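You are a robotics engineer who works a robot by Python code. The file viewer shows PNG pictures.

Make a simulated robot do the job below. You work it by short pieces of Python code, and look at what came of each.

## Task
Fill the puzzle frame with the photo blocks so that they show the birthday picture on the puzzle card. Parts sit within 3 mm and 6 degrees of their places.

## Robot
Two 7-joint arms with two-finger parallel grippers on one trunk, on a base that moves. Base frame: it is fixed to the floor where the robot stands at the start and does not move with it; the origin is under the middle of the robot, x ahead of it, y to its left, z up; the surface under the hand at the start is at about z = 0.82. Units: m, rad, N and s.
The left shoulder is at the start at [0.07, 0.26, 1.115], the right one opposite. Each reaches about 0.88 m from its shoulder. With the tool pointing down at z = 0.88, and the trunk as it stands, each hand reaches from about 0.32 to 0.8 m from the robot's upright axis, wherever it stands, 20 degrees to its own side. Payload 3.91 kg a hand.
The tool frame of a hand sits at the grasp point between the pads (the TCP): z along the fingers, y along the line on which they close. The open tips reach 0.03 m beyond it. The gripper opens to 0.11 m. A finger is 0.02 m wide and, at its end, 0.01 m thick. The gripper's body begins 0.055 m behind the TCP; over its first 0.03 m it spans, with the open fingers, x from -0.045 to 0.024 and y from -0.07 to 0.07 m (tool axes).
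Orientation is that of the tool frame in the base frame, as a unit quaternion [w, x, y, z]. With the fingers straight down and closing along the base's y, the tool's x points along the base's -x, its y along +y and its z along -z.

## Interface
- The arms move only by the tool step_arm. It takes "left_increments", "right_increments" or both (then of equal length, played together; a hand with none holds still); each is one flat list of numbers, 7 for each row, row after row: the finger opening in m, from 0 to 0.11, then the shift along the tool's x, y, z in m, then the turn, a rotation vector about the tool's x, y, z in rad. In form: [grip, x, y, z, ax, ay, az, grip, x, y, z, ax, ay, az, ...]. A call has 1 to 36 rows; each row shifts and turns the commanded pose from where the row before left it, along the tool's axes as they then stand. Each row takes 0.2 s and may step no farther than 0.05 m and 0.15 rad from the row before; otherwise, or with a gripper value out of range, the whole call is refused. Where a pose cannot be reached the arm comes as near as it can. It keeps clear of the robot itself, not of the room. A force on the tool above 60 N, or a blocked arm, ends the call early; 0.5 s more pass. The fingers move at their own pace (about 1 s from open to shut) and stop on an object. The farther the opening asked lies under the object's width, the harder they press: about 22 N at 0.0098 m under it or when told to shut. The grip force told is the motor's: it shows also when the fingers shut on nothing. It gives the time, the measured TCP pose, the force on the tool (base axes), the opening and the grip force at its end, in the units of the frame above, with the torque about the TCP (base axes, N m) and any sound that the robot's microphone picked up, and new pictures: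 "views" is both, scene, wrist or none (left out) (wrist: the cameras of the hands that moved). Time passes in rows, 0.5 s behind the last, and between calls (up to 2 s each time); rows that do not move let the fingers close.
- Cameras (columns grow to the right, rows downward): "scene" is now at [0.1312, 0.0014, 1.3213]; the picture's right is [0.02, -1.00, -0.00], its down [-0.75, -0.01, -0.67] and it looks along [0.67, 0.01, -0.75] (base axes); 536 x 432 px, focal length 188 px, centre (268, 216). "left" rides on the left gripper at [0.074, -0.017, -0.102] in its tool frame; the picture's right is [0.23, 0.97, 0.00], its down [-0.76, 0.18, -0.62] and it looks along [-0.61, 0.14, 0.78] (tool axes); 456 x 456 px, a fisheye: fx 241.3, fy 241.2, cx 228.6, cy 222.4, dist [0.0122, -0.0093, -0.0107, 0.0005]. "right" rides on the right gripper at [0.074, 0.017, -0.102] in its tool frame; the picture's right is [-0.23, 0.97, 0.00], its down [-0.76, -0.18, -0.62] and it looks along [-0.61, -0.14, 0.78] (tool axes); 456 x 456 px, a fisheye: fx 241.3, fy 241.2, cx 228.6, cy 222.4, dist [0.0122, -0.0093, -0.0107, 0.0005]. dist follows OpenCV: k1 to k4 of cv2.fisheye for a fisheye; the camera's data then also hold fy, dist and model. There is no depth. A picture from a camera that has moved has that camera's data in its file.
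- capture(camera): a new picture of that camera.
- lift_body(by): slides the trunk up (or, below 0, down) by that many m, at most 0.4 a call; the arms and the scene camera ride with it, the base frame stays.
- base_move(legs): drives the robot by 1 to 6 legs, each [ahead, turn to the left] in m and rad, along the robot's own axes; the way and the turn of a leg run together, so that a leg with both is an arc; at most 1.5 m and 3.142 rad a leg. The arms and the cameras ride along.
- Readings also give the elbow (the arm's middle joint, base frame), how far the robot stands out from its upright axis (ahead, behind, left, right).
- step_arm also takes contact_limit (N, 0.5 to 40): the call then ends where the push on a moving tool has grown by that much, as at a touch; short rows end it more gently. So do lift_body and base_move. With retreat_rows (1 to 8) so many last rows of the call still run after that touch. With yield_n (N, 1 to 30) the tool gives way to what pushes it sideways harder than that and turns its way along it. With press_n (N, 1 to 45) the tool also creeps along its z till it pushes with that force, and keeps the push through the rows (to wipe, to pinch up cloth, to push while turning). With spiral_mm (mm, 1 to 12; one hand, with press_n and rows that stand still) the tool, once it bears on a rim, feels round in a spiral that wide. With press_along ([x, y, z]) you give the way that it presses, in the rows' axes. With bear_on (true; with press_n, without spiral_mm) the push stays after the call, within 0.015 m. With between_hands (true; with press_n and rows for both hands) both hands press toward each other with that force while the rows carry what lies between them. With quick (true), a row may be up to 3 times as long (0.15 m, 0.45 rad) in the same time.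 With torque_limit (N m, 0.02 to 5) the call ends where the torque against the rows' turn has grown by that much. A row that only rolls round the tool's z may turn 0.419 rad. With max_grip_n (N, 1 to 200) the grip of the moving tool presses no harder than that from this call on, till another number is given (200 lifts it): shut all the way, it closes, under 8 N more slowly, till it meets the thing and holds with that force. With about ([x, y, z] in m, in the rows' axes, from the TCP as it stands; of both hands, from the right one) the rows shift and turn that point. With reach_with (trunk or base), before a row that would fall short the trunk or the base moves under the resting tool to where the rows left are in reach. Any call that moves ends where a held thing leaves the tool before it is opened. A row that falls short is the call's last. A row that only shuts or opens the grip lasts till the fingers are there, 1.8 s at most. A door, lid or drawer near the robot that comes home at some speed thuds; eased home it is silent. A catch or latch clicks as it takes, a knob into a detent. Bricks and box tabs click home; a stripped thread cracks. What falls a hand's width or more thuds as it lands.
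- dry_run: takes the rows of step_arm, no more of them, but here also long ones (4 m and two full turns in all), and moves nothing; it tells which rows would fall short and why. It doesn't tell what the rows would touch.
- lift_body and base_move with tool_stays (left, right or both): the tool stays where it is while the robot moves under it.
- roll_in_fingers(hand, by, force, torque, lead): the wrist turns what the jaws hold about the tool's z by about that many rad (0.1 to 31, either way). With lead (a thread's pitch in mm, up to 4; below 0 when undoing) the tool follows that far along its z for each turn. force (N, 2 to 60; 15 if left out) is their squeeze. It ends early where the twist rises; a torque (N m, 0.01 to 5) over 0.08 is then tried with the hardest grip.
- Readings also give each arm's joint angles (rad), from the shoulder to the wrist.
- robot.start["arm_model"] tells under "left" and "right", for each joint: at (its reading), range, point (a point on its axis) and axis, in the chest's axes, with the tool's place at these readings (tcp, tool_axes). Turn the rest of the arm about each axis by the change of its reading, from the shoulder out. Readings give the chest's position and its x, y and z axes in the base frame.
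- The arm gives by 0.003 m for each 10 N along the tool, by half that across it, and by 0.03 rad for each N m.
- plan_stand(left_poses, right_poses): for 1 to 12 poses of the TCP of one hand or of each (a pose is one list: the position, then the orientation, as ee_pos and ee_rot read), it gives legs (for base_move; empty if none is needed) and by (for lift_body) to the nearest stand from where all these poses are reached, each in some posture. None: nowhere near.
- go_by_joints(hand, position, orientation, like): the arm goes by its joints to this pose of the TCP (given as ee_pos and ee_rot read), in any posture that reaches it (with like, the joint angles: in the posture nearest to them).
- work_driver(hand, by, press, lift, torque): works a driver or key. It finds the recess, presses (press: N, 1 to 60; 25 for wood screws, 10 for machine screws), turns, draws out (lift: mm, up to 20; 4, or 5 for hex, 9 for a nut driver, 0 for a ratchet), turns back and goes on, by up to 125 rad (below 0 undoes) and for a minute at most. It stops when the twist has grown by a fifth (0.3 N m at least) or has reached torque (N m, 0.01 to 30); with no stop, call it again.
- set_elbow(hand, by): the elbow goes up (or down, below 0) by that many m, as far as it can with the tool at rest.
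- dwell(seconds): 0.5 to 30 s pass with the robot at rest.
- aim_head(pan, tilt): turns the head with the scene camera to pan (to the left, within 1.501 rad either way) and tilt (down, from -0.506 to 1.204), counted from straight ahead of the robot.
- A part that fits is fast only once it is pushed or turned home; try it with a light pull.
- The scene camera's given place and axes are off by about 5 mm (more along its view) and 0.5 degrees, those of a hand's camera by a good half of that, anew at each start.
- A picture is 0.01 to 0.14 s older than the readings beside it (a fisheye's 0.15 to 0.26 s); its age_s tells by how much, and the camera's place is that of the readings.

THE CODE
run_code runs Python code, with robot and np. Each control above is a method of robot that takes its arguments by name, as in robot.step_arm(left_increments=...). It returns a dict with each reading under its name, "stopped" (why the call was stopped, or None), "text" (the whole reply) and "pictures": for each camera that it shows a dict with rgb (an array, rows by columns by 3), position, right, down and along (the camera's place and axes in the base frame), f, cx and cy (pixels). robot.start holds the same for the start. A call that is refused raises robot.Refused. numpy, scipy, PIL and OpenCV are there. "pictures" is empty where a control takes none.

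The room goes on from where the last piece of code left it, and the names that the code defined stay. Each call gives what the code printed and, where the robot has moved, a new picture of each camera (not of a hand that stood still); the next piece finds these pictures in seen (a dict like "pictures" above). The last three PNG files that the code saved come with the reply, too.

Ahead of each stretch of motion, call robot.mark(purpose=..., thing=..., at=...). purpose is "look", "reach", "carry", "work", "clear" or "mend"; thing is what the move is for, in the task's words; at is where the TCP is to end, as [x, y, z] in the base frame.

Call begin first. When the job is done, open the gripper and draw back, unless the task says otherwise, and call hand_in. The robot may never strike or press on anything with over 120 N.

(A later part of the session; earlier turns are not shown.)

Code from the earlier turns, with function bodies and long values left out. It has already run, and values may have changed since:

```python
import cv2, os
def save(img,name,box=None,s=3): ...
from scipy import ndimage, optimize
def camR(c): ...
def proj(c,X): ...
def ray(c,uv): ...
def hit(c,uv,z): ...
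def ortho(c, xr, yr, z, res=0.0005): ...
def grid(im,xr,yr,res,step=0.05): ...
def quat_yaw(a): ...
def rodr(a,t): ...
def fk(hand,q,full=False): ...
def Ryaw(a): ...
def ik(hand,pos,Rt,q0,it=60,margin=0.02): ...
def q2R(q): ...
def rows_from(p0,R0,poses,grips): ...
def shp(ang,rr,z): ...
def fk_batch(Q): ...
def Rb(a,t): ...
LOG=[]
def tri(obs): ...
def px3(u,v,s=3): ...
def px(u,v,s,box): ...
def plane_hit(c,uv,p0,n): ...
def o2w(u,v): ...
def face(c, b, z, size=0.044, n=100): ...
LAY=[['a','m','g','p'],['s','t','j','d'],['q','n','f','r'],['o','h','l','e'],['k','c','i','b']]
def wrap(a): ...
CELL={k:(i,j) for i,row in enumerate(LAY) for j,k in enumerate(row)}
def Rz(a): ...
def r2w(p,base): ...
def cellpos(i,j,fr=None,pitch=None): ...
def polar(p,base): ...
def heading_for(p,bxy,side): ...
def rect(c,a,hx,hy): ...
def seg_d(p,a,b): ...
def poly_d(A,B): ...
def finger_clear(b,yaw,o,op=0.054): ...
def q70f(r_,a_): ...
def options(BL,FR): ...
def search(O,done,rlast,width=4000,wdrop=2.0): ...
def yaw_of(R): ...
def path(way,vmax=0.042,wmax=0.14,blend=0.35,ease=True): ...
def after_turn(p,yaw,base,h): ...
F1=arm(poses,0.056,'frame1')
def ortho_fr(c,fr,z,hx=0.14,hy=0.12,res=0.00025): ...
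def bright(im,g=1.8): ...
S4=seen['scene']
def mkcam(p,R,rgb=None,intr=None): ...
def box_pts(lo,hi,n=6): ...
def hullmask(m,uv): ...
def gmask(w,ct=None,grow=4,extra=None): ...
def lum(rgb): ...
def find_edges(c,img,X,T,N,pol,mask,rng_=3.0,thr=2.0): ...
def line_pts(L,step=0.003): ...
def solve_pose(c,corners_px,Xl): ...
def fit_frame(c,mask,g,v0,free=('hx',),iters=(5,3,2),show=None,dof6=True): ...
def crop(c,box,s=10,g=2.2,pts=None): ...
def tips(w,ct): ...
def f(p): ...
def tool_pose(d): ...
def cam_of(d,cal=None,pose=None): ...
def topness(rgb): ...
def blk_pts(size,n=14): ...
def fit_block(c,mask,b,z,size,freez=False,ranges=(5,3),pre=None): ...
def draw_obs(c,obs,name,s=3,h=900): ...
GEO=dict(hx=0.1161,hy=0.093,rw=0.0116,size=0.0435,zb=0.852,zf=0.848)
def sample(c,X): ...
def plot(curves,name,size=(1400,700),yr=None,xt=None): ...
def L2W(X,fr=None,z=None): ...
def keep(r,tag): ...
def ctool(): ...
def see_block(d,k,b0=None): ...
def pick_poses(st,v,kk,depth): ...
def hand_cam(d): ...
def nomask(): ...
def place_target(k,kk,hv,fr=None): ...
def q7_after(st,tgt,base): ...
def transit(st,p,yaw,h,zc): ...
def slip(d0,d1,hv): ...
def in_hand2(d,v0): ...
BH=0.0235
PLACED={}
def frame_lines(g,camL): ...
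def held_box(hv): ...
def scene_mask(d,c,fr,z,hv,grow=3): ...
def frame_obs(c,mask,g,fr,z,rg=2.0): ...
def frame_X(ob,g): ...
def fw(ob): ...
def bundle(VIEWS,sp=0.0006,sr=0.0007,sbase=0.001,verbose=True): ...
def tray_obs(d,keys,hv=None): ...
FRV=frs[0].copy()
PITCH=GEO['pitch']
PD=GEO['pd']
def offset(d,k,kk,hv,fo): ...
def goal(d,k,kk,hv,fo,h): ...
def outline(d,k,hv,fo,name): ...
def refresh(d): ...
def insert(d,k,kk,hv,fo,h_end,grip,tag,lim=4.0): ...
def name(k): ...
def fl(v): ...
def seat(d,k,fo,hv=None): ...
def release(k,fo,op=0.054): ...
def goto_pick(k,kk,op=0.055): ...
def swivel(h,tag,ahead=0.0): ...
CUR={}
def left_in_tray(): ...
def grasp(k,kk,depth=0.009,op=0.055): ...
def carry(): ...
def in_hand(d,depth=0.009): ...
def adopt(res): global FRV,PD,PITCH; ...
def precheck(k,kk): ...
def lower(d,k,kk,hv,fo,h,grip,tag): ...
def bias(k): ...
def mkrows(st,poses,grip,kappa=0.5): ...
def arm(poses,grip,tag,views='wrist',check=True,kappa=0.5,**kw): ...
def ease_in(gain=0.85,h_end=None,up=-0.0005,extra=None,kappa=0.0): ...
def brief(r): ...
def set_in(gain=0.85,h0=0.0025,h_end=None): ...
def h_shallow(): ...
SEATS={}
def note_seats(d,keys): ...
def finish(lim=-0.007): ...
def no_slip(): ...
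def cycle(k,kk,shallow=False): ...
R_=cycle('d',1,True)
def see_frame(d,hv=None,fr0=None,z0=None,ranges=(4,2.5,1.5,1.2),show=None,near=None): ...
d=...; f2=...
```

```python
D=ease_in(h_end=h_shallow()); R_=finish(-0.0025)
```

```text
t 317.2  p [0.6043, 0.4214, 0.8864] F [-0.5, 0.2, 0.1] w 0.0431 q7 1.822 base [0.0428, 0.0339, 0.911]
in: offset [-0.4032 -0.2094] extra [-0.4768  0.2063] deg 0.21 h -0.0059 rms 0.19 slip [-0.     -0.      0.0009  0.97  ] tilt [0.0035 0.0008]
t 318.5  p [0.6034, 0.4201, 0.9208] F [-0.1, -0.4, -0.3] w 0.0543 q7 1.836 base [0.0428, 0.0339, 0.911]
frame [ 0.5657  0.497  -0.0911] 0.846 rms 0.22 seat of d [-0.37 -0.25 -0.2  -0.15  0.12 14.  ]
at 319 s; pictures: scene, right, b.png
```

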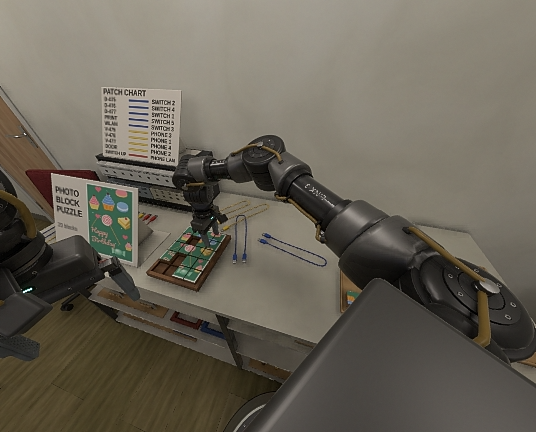

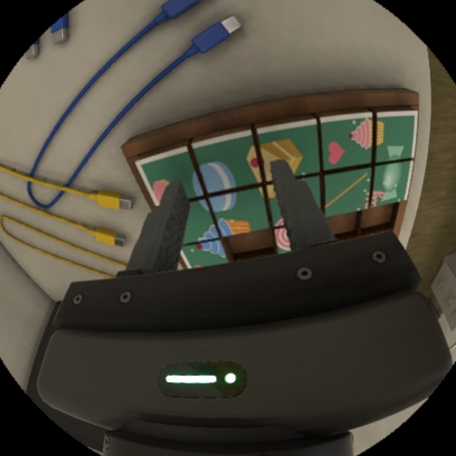

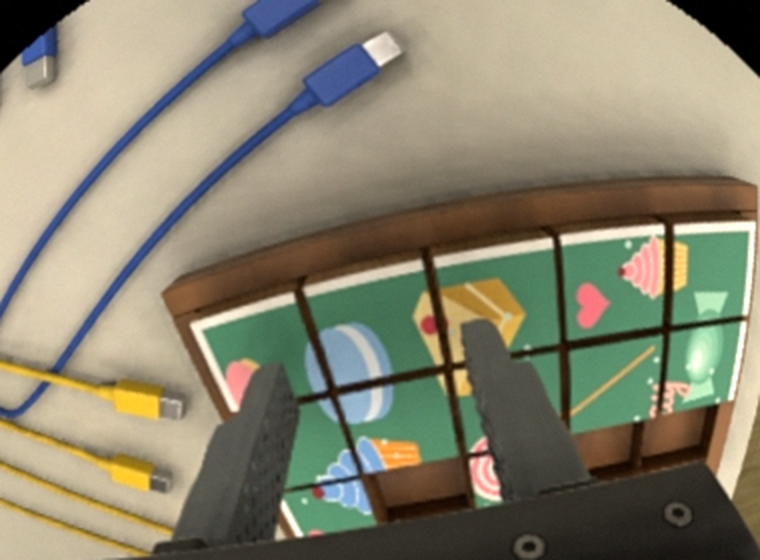

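```python
R_=cycle('k',2)
R_=cycle('c',1)
```

```text
-- k (4, 0) pick h 6 r 0.478 a -27 q7 2.30, place h 71 r 0.584 a 3 q7 0.54: every row is in reach
t 320.8  p [0.7226, 0.1347, 0.9305] F [-0.6, -0.7, 0.1] w 0.0552 q7 2.361 base [0.0428, 0.0339, 0.911]
t 323.4  p [0.5889, -0.3839, 0.9305] F [-0.3, -0.2, 0.3] w 0.0552 q7 2.361 base [0.044, 0.0324, 0.114]
block k [ 0.5921 -0.3783  3.0765  0.8524] finger room 0.0799
t 326.3  p [0.5921, -0.3818, 0.8729] F [-0.6, 0.3, -0.3] w 0.0432 q7 2.339 base [0.044, 0.0324, 0.114]
held [ 0.0002 -0.      0.0039 -0.0203] rms 0.34 [14, 14, 13, 13] top z 0.8519
t 330.2  p [0.72, -0.1239, 0.9289] F [0.5, 1.2, -0.8] w 0.0432 q7 0.634 base [0.044, 0.0324, 0.114]
t 333.5  p [0.4762, 0.5788, 0.9302] F [-0.4, 0.7, -0.1] w 0.0432 q7 0.627 base [0.0427, 0.0348, 1.241]
frame [ 0.5655  0.496  -0.0884] 0.8438 rms 0.17 146 [0.0395 0.034  0.5155 0.0771] offset [-0.8049  3.1384] slip [-0.     -0.     -0.0008  0.9863]
t 335.6  p [0.4755, 0.5761, 0.891] F [0.7, -0.4, -0.2] w 0.0432 q7 0.625 base [0.0427, 0.0348, 1.239]
above: offset [-0.199   0.3399] deg 0.17 h 0.0029 rms 0.23 126 [0.0384 0.0319] tilt [-0.0056  0.0023]
t 337.2  p [0.4755, 0.575, 0.8763] F [-0.9, -0.5, 0.5] w 0.0432 q7 0.627 base [0.0427, 0.0348, 1.239]
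in: offset [-0.6357  0.4435] extra [-0.6059  0.7425] deg -0.29 h -0.0108 rms 0.29 slip [-0.0001 -0.     -0.0029  0.967 ] tilt [-0.0045  0.0029]
t 338.4  p [0.4748, 0.575, 0.9118] F [-0.7, 0.7, -0.9] w 0.0543 q7 0.627 base [0.0427, 0.0348, 1.239]
frame [ 0.5639  0.4959 -0.0892] 0.845 rms 0.21 seat of k [ 0.21  0.34 -0.58 -0.07  0.16 14.  ]
-- c (4, 1) pick h 19 r 0.511 a -29 q7 -0.76, place h 66 r 0.562 a 8 q7 2.24: every row is in reach
t 340.7  p [0.6942, 0.3571, 0.9288] F [-0.1, -0.7, 0.0] w 0.055 q7 -0.737 base [0.0427, 0.0348, 1.239]
t 343.8  p [0.6958, -0.2826, 0.9287] F [0.1, -0.6, -0.3] w 0.055 q7 -0.735 base [0.0466, 0.0331, 0.328]
block c [ 0.6954 -0.2806  1.5857  0.8508] finger room 0.0743
t 345.9  p [0.6972, -0.2799, 0.8715] F [-0.1, -0.1, -0.1] w 0.043 q7 -0.764 base [0.0466, 0.0331, 0.328]
held [ 0.0008 -0.0001  0.0031 -0.0199] rms 0.35 [14, 14, 14, 9] top z 0.8509
t 350.9  p [0.6944, 0.0616, 0.9291] F [-0.4, 0.8, -0.6] w 0.043 q7 2.204 base [0.0466, 0.0331, 0.328]
t 353.6  p [0.4692, 0.5275, 0.9294] F [-0.7, 0.0, -1.1] w 0.043 q7 2.204 base [0.0444, 0.0329, 1.144]
frame [ 0.5646  0.496  -0.0899] 0.8429 rms 0.22 136 [0.0381 0.0377 0.4778 0.071 ] offset [-1.2334  0.8254] slip [0.     0.0001 0.0018 0.9712]
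t 355.2  p [0.4698, 0.5269, 0.8893] F [0.1, -0.2, -0.2] w 0.043 q7 2.192 base [0.0444, 0.033, 1.142]
above: offset [ 0.3179 -0.3742] deg -0.13 h 0.0029 rms 0.29 87 [0.0314 0.0408] tilt [ 0.003  -0.0024]
t 356.9  p [0.4704, 0.5271, 0.8759] F [0.6, -0.2, 0.7] w 0.043 q7 2.185 base [0.0444, 0.033, 1.142]
in: offset [ 0.1516 -0.2028] extra [0.104  0.2033] deg -0.18 h -0.0117 rms 0.31 slip [-0.0003  0.      0.0038  0.9591] tilt [ 0.0026 -0.0041]
t 358.6  p [0.4696, 0.5262, 0.9124] F [0.8, 0.5, -0.1] w 0.0543 q7 2.201 base [0.0444, 0.033, 1.142]
frame [ 0.564   0.4966 -0.0894] 0.8434 rms 0.23 seat of c [-0.09 -0.3  -0.36  0.1   0.15 14.  ]
at 359 s; pictures: scene, right, left, a.png, b.png
```

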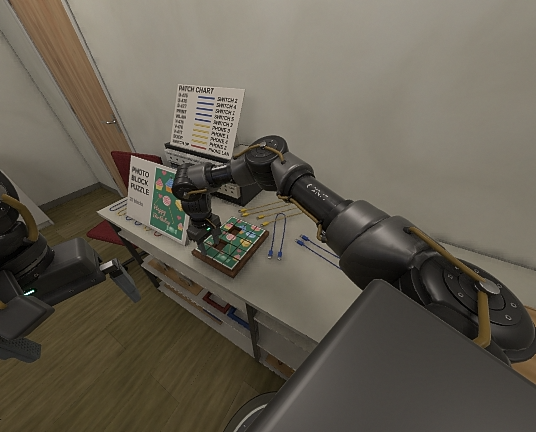

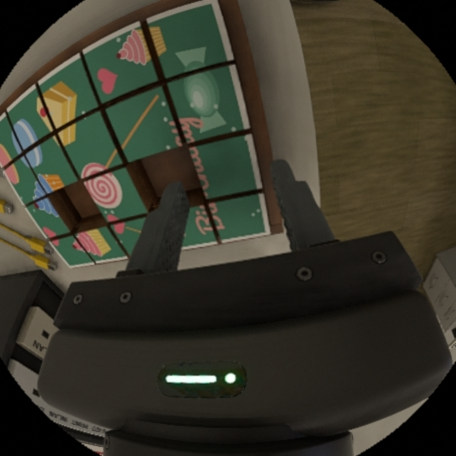

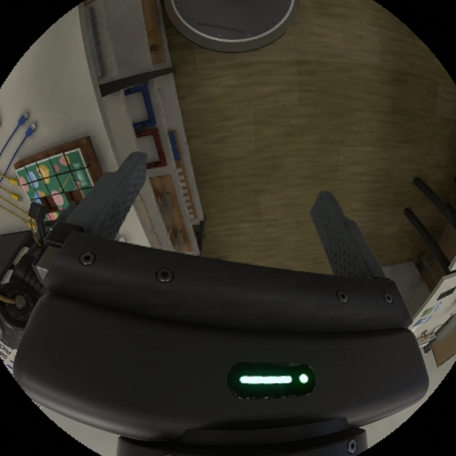

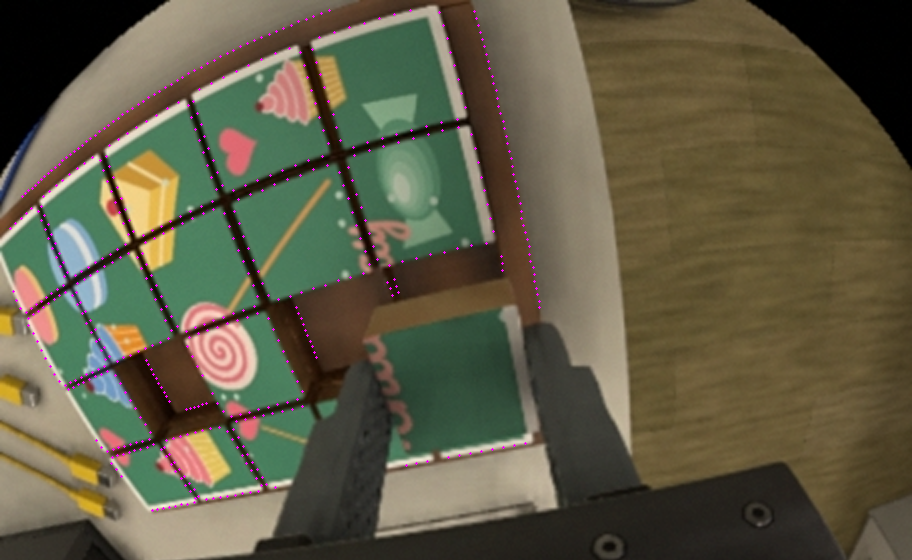

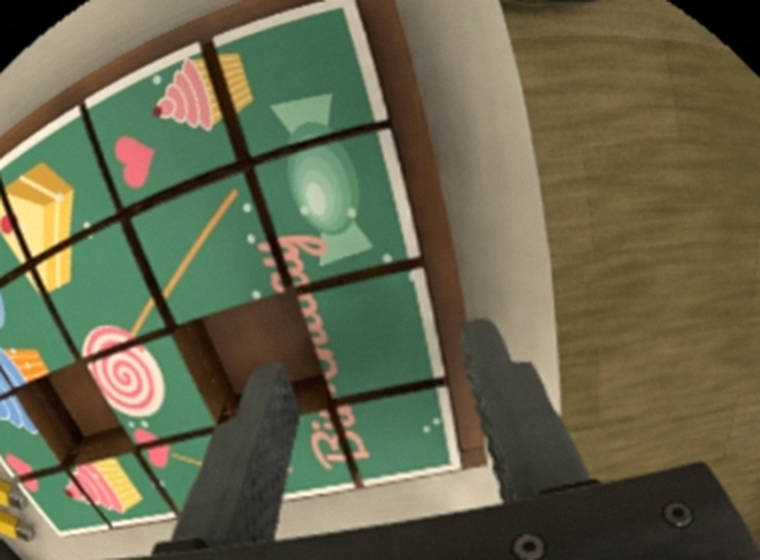

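```python
R_=cycle('t',3,True)
```

```text
-- t (1, 1) pick h 9 r 0.360 a 8 q7 1.73, place h 71 r 0.584 a -12 q7 -1.26: every row is in reach
t 360.9  p [0.4106, 0.3355, 0.931] F [-0.1, -0.7, 0.0] w 0.0551 q7 1.817 base [0.0444, 0.033, 1.142]
t 363.9  p [0.4941, -0.1088, 0.9301] F [0.2, -1.0, 0.2] w 0.0551 q7 1.815 base [0.0455, 0.0369, 0.149]
block t [ 0.4981 -0.1047  3.0959  0.8532] finger room 0.0791
t 366.8  p [0.4971, -0.1068, 0.8755] F [-0.5, -0.1, 1.0] w 0.043 q7 1.74 base [0.0455, 0.0369, 0.149]
held [-0.0004 -0.      0.0028 -0.0235] rms 0.46 [13, 13, 12, 10] top z 0.8521
t 370.7  p [0.7349, -0.2514, 0.9319] F [-0.4, -0.8, -1.0] w 0.043 q7 -1.218 base [0.0455, 0.0369, 0.149]
t 374.0  p [0.6098, 0.5208, 0.9319] F [-0.3, 0.1, -0.1] w 0.043 q7 -1.216 base [0.0454, 0.0356, 1.257]
frame [ 0.5645  0.4963 -0.0884] 0.844 rms 0.19 168 [0.0354 0.0307 0.3672 0.0675] offset [-3.6099  6.266 ] slip [-0.     -0.      0.0004  0.984 ]
t 375.9  p [0.6113, 0.5145, 0.894] F [-0.7, -0.4, 0.1] w 0.043 q7 -1.206 base [0.0454, 0.0356, 1.256]
above: offset [-0.1857 -0.1683] deg 0.16 h 0.0032 rms 0.21 156 [0.0325 0.0266] tilt [ 0.0006 -0.0016]
t 377.7  p [0.6129, 0.5154, 0.887] F [1.5, 0.1, -0.6] w 0.043 q7 -1.206 base [0.0454, 0.0356, 1.256]
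in: offset [-0.0513 -0.8089] extra [-0.0234 -0.4337] deg 0.15 h -0.0047 rms 0.22 slip [-0.0001 -0.     -0.0024  0.981 ] tilt [ 0.0023 -0.0015]
t 378.9  p [0.6122, 0.5156, 0.9219] F [-0.3, -1.2, -0.3] w 0.0541 q7 -1.203 base [0.0454, 0.0356, 1.256]
frame [ 0.5647  0.4957 -0.0918] 0.8435 rms 0.20 seat of t [-0.46 -0.21 -0.29  0.12  0.18 13.  ]
at 379 s; pictures: scene, right, left, a.png, b.png
```

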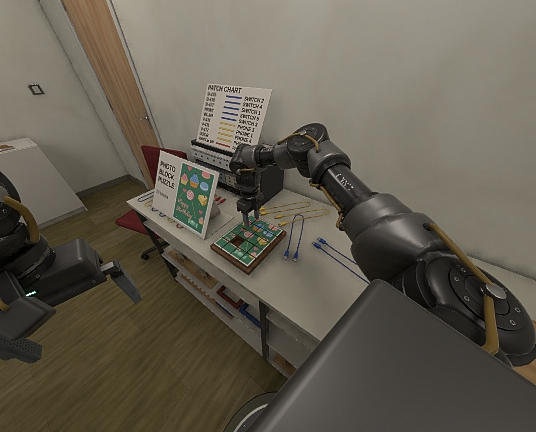

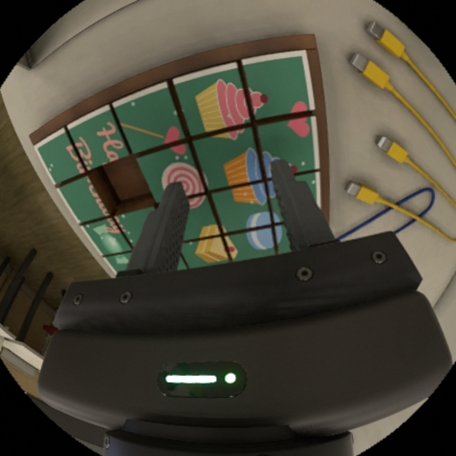

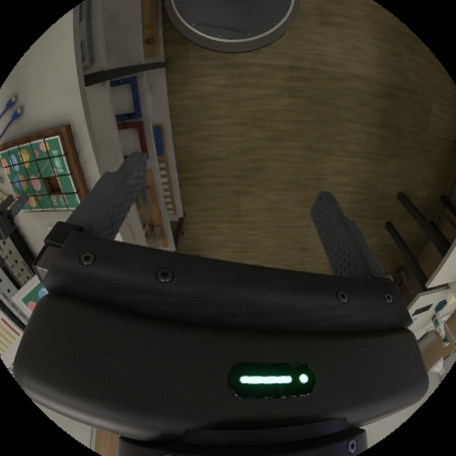

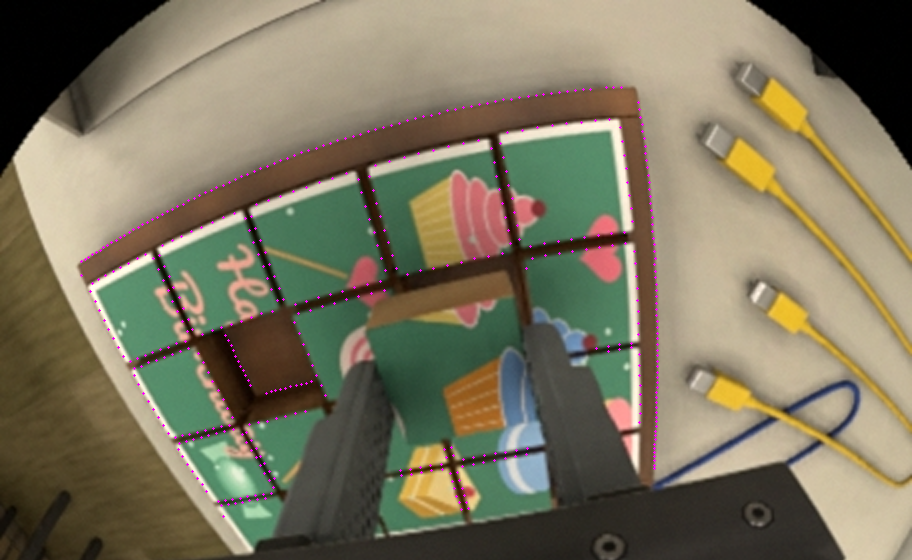

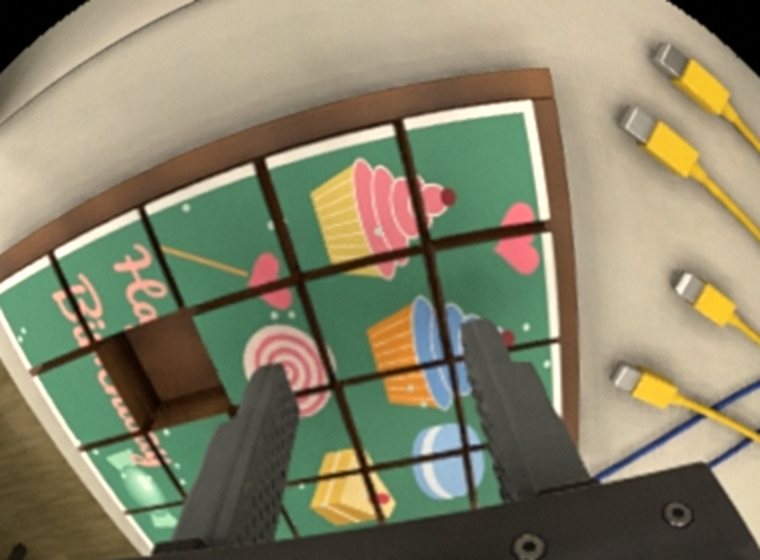

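```python
R_=cycle('h',1,True)
```

```text
-- h (3, 1) pick h 24 r 0.418 a -22 q7 -1.08, place h 63 r 0.585 a 6 q7 2.08: every row is in reach
t 380.6  p [0.581, 0.3426, 0.9304] F [-0.3, -0.4, 0.2] w 0.0554 q7 -1.049 base [0.0454, 0.0356, 1.256]
t 383.3  p [0.63, -0.1678, 0.9293] F [-0.7, -0.4, -1.0] w 0.0554 q7 -1.052 base [0.0429, 0.0364, 0.406]
block h [ 0.6273 -0.1652  2.3552  0.8518] finger room 1.0000
t 385.6  p [0.6275, -0.1649, 0.874] F [-0.4, -0.1, 0.0] w 0.0431 q7 -1.087 base [0.0429, 0.0364, 0.406]
held [ 0.0011 -0.0003  0.0026 -0.0239] rms 0.44 [11, 12, 12, 10] top z 0.8516
t 391.1  p [0.7201, 0.1075, 0.9343] F [-0.3, -1.2, -0.1] w 0.0431 q7 2.026 base [0.0429, 0.0364, 0.406]
t 393.5  p [0.5135, 0.5266, 0.9346] F [-0.4, -1.0, -0.9] w 0.0431 q7 2.019 base [0.0448, 0.0303, 1.105]
frame [ 0.5662  0.4961 -0.0913] 0.8435 rms 0.21 119 [0.0289 0.0329 0.3915 0.0628] offset [-5.5957  5.0403] slip [-0.      0.      0.0013  0.9925]
t 395.4  p [0.5177, 0.5218, 0.8936] F [0.0, 0.1, -0.4] w 0.0431 q7 2.014 base [0.0448, 0.0303, 1.103]
above: offset [-0.0322 -0.492 ] deg -0.10 h 0.0017 rms 0.24 92 [0.0247 0.0317] tilt [ 0.0017 -0.0022]
t 396.6  p [0.5194, 0.5231, 0.8885] F [0.4, 0.4, 0.3] w 0.0431 q7 2.011 base [0.0448, 0.0303, 1.103]
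in: offset [-0.1143 -0.2362] extra [-0.1094  0.1876] deg -0.10 h -0.0021 rms 0.24 slip [-0.0001 -0.      0.0014  0.987 ] tilt [ 0.0025 -0.001 ]
Traceback (most recent call last):
  File "code60", line 2, in <module>
    R_=cycle('h',1,True)
  File "code55", line 8, in cycle
    set_in(h_end=h_shallow() if shallow else None); return finish(-0.0025 if shallow else -0.007)
                                                           ~~~~~~^^^^^^^^^^^^^^^^^^^^^^^^^^^^^^^^
  File "code52", line 34, in finish
    r=finish0(lim); note_seats(r,list(PLACED)); return r
  File "code38", line 5, in finish
    assert CUR['h']<lim and (CUR['sl'] is None or np.abs(CUR['sl'][:2]).max()<0.0006) and np.linalg.norm(d['r']['right_contact_force'])<8,(CUR['h'],CUR['sl'])
           ^^^^^^^^^^^^^^^^^^^^^^^^^^^^^^^^^^^^^^^^^^^^^^^^^^^^^^^^^^^^^^^^^^^^^^^^^^^^^^^^^^^^^^^^^^^^^^^^^^^^^^^^^^^^^^^^^^^^^^^^^^^^^^
AssertionError: (np.float64(-0.002139201013363845), array([-0.0001, -0.    ,  0.0014,  0.987 ]))
at 397 s; pictures: scene, right, left, a.png
```

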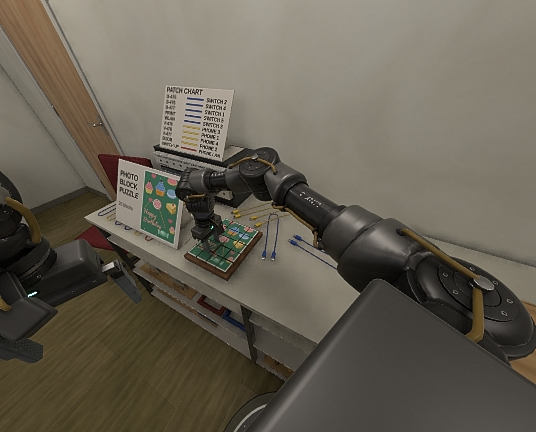

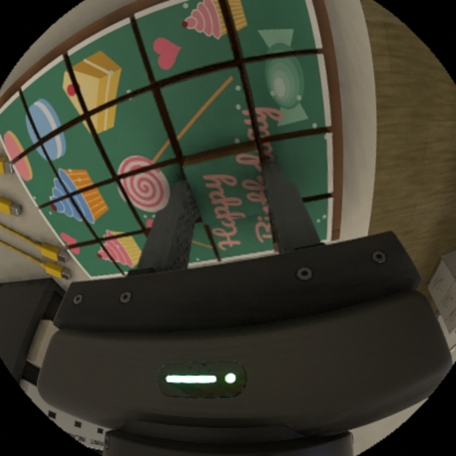

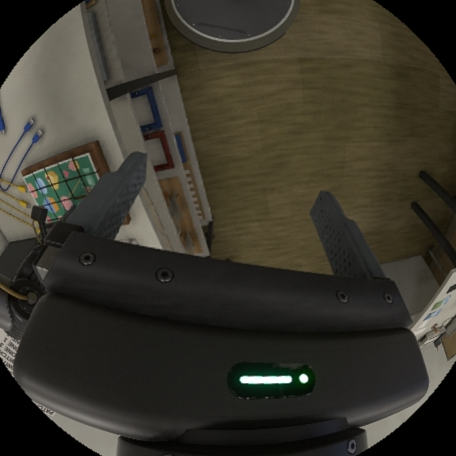

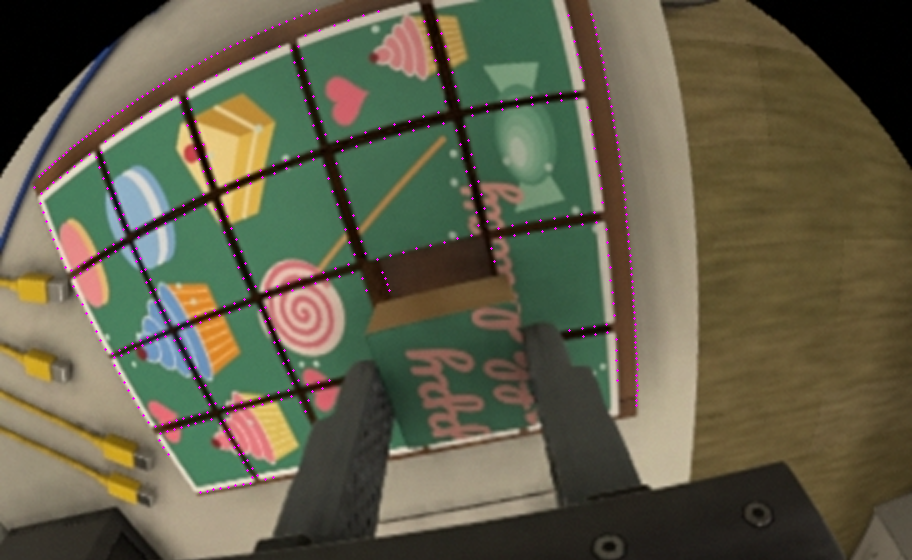

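```python
d=LOG[-1]; s=np.append(d['p'],yaw_of(d['R']))
d3=arm(np.array([s-[0,0,0.0012,0],s-[0,0,0.0022,0]]),0.033,'in_h',kappa=0.0,contact_limit=4.0)
f3=see_frame(d3,CUR['hv'],CUR['fo']['fr'],near=CELL['h']); e3,a3,h3=offset(d3,'h',1,CUR['hv'],f3); CUR.update(fo=f3,h=h3,sl=slip(CUR['g'],d3,CUR['hv'])); print(e3*1000,h3,CUR['sl'])
R_=finish(-0.0025)
```

```text
t 397.3  p [0.5187, 0.5232, 0.8863] F [0.0, 1.3, 0.7] w 0.0431 q7 2.009 base [0.0448, 0.0303, 1.103]
[0.358  0.1749] -0.003764761299063002 [-0.0001  0.      0.0011  0.9867]
t 399.3  p [0.5181, 0.5232, 0.9206] F [-0.2, 1.0, -0.3] w 0.054 q7 2.014 base [0.0448, 0.0303, 1.103]
frame [ 0.5639  0.4977 -0.0888] 0.8447 rms 0.25 seat of h [ 0.64 -0.2  -0.02 -0.22  0.23 14.  ]
at 399 s; pictures: scene, right, b.png
```

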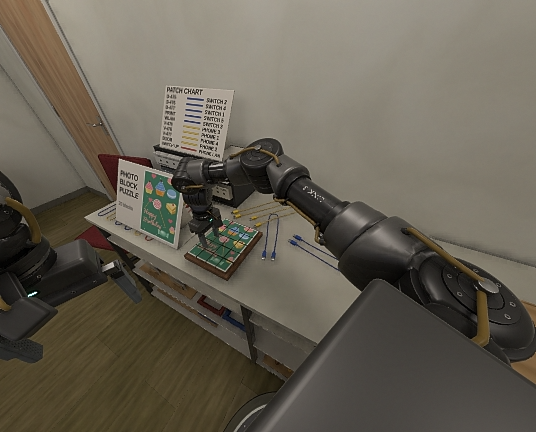

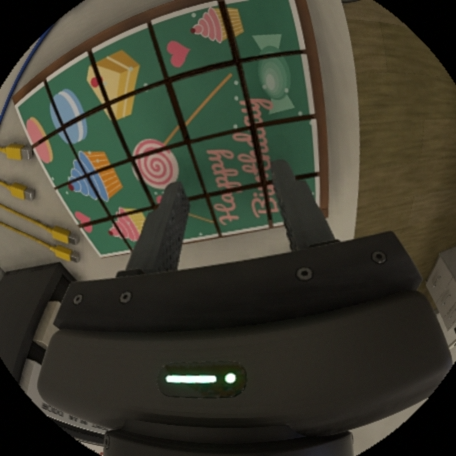

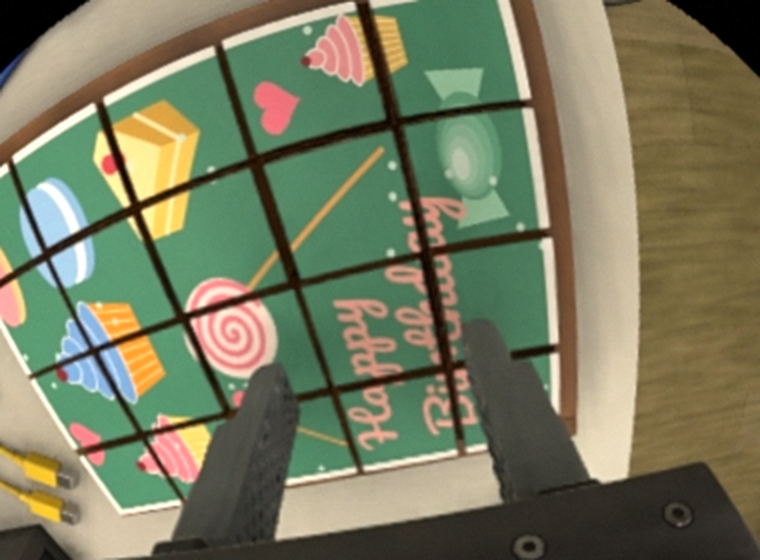

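```python
st=LOG[-1]; y0=yaw_of(st['R']); tgt=[0.535,0.47,1.06,y0]
robot.mark(purpose='clear',thing='puzzle frame',at=tgt[:3])
E=arm(path([np.append(st['p'],y0),tgt]),0.11,'end')
ff=see_frame(E,None,near=(2,1.5)); E['ff']=ff; print(ff['fr'],ff['z'],ff['rms'],'frame at first',F1['ff']['fr'])
for row in LAY:
    for k in row: print(k,CELL[k],'now',seat(E,k,ff),'close-up',np.median(SEATS[k][-3:],0).round(2))
top=ortho_fr(cam_of(E),ff['fr'],ff['z']+BH-PD,0.135,0.112,0.0003)
cardpts=np.float32([[272,142],[505,250],[368,697],[170,545]])/8+np.float32([180,140])-0.44
Hm=cv2.getPerspectiveTransform(cardpts,np.float32([[70,70],[676,70],[676,830],[70,830]]))
save(np.hstack([bright(top,1.4),bright(cv2.warpPerspective(S4['rgb'],Hm,(top.shape[1],top.shape[0]),flags=cv2.INTER_CUBIC),1.3)]),'final.png',None,1)
Sx=robot.capture(camera='scene')['pictures']['scene']; save(Sx['rgb'],'s.png',(90,110,360,310),5)
```

```text
t 400.8  p [0.5363, 0.4688, 1.0605] F [0.3, 0.0, -0.3] w 0.11 q7 2.154 base [0.0448, 0.0303, 1.103]
[ 0.5647  0.4959 -0.0892] 0.8439187629110803 0.17300598961411917 frame at first [ 0.5639  0.4975 -0.0899]
a (0, 0) now [-1.33 -1.34  0.02  3.01  0.08 14.  ] close-up [-0.11  0.64  0.18 -0.26]
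m (0, 1) now [-0.85 -0.92 -0.16  1.7   0.13 13.  ] close-up [-0.28 -0.41 -0.08  0.14]
g (0, 2) now [-11.02  -3.48   0.09  20.79   0.08  13.  ] close-up [-0.62  0.51  0.08  0.35]
p (0, 3) now [-1.55  0.34  0.02  2.57  0.06 14.  ] close-up [-0.71  0.7   0.09  0.2 ]
s (1, 0) now [-0.39 -1.03 -0.06  1.18  0.08 14.  ] close-up [-0.03 -0.33 -0.17  0.03]
t (1, 1) now [-0.7  -0.66 -0.32  0.9   0.13 14.  ] close-up [-0.46 -0.21 -0.29  0.12]
j (1, 2) now None close-up [ 0.22  0.15 -0.05  0.56]
d (1, 3) now [-1.   -0.29 -0.24  2.25  0.05 14.  ] close-up [-0.69 -0.11 -0.2   0.68]
q (2, 0) now [-0.56 -0.83 -0.08  0.65  0.12 14.  ] close-up [-0.44 -0.26 -0.16 -0.1 ]
n (2, 1) now [-0.41 -0.66 -0.03  0.24  0.12 14.  ] close-up [-0.12 -0.57 -0.16  0.15]
f (2, 2) now [ 0.08 -0.46 -0.06  1.27  0.25 14.  ] close-up [ 0.39 -0.25  0.    0.33]
r (2, 3) now [-0.64  0.14 -0.52  1.95  0.1  14.  ] close-up [-0.28  0.32 -0.41  0.14]
o (3, 0) now [-0.   -0.08 -0.13  0.02  0.17 14.  ] close-up [ 0.32  0.19 -0.42 -0.02]
h (3, 1) now [ 0.39  0.16 -0.14 -1.06  0.1  14.  ] close-up [ 0.64 -0.2  -0.02 -0.22]
l (3, 2) now None close-up [-0.37  0.39  0.19 -0.04]
e (3, 3) now [ 0.42 -0.13 -0.24  0.79  0.12 14.  ] close-up [ 0.41 -0.04 -0.17  0.12]
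k (4, 0) now [ 0.59 -1.51 -0.22  2.53  0.11 13.  ] close-up [ 0.18  0.34 -0.48 -0.24]
c (4, 1) now [-0.02 -0.88 -0.59  1.33  0.12 14.  ] close-up [-0.06 -0.28 -0.34 -0.04]
i (4, 2) now [-0.06 -0.18 -0.04  0.18  0.09 14.  ] close-up [-0.24 -0.31  0.02 -0.38]
b (4, 3) now [-0.12  0.39 -0.01  1.21  0.13 14.  ] close-up [-0.34  0.42  0.03 -0.34]
at 401 s; pictures: scene, right, final.png, s.png
```

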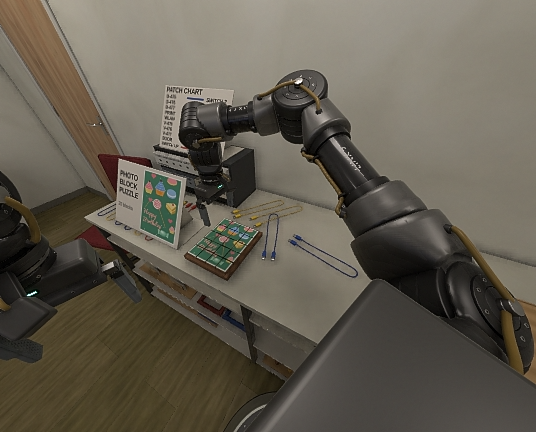

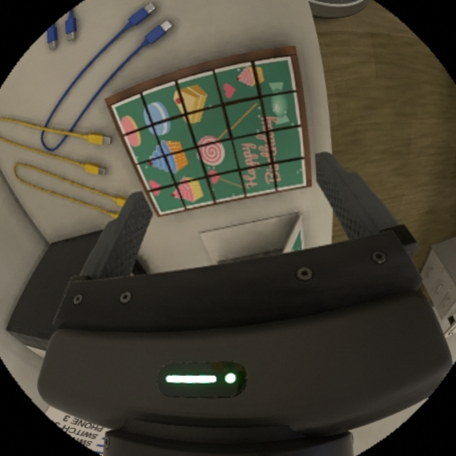

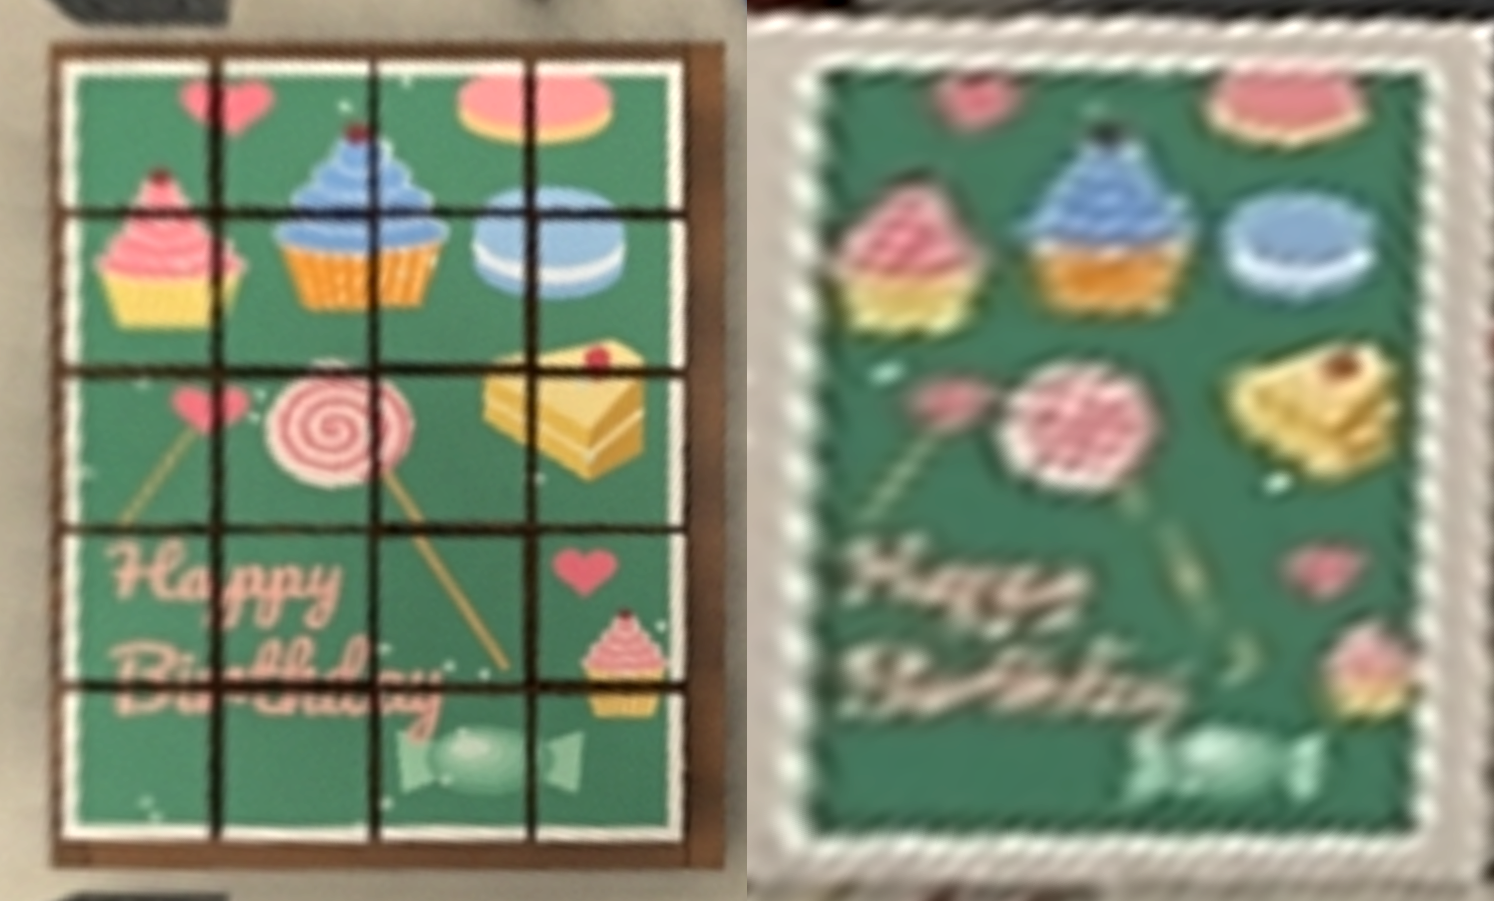

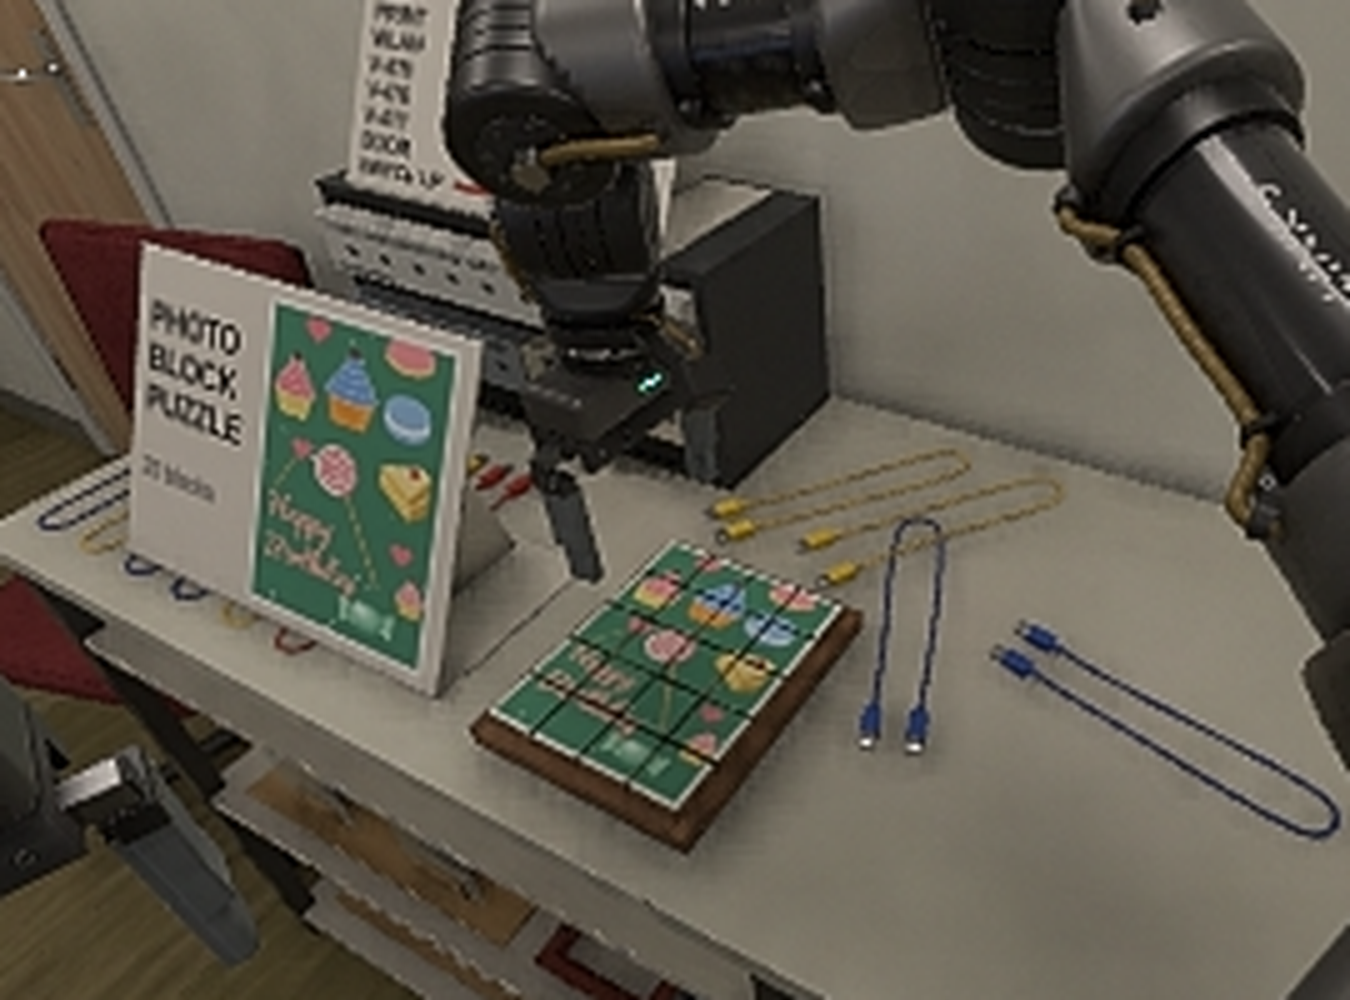

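```python
c=cam_of(E); m=gmask(E['w'],ctool(),1); worst=[]
for row in LAY:
    for k in row:
        xy=cellpos(*CELL[k],ff['fr'],PITCH); o=fit_block(c,m,[*xy,ff['fr'][2]],ff['z']+BH-PD,GEO['size'],False,())
        worst.append([*((o['v'][:2]-xy)*1000),np.degrees(o['v'][2]-ff['fr'][2]),o['rms']])
        if k in 'gjl': print(k,np.round(worst[-1],2),o['sides'],'close-ups',np.round(SEATS[k][-2:],2).tolist())
print('largest',np.abs(worst).max(0))
```

```text
g [-0.05  0.43 -0.11  0.11] [14, 14, 14, 14] close-ups [[-0.62, 1.03, -0.12, 0.35], [-0.67, 0.4, 0.15, 0.46]]
j [ 0.45  0.22 -0.12  0.1 ] [14, 14, 14, 14] close-ups [[0.38, 0.64, -0.22, 0.41], [0.22, 0.15, 0.09, 0.61]]
l [-0.26  0.61  0.03  0.12] [14, 14, 14, 14] close-ups [[-0.37, 0.39, 0.19, -0.04], [-0.49, 0.24, 0.19, 0.55]]
largest [0.5123 0.6194 0.6507 0.2661]
at 401 s; pictures: none, as the robot has not moved
```

Request:
hand_in()

```text
Handed in.
```

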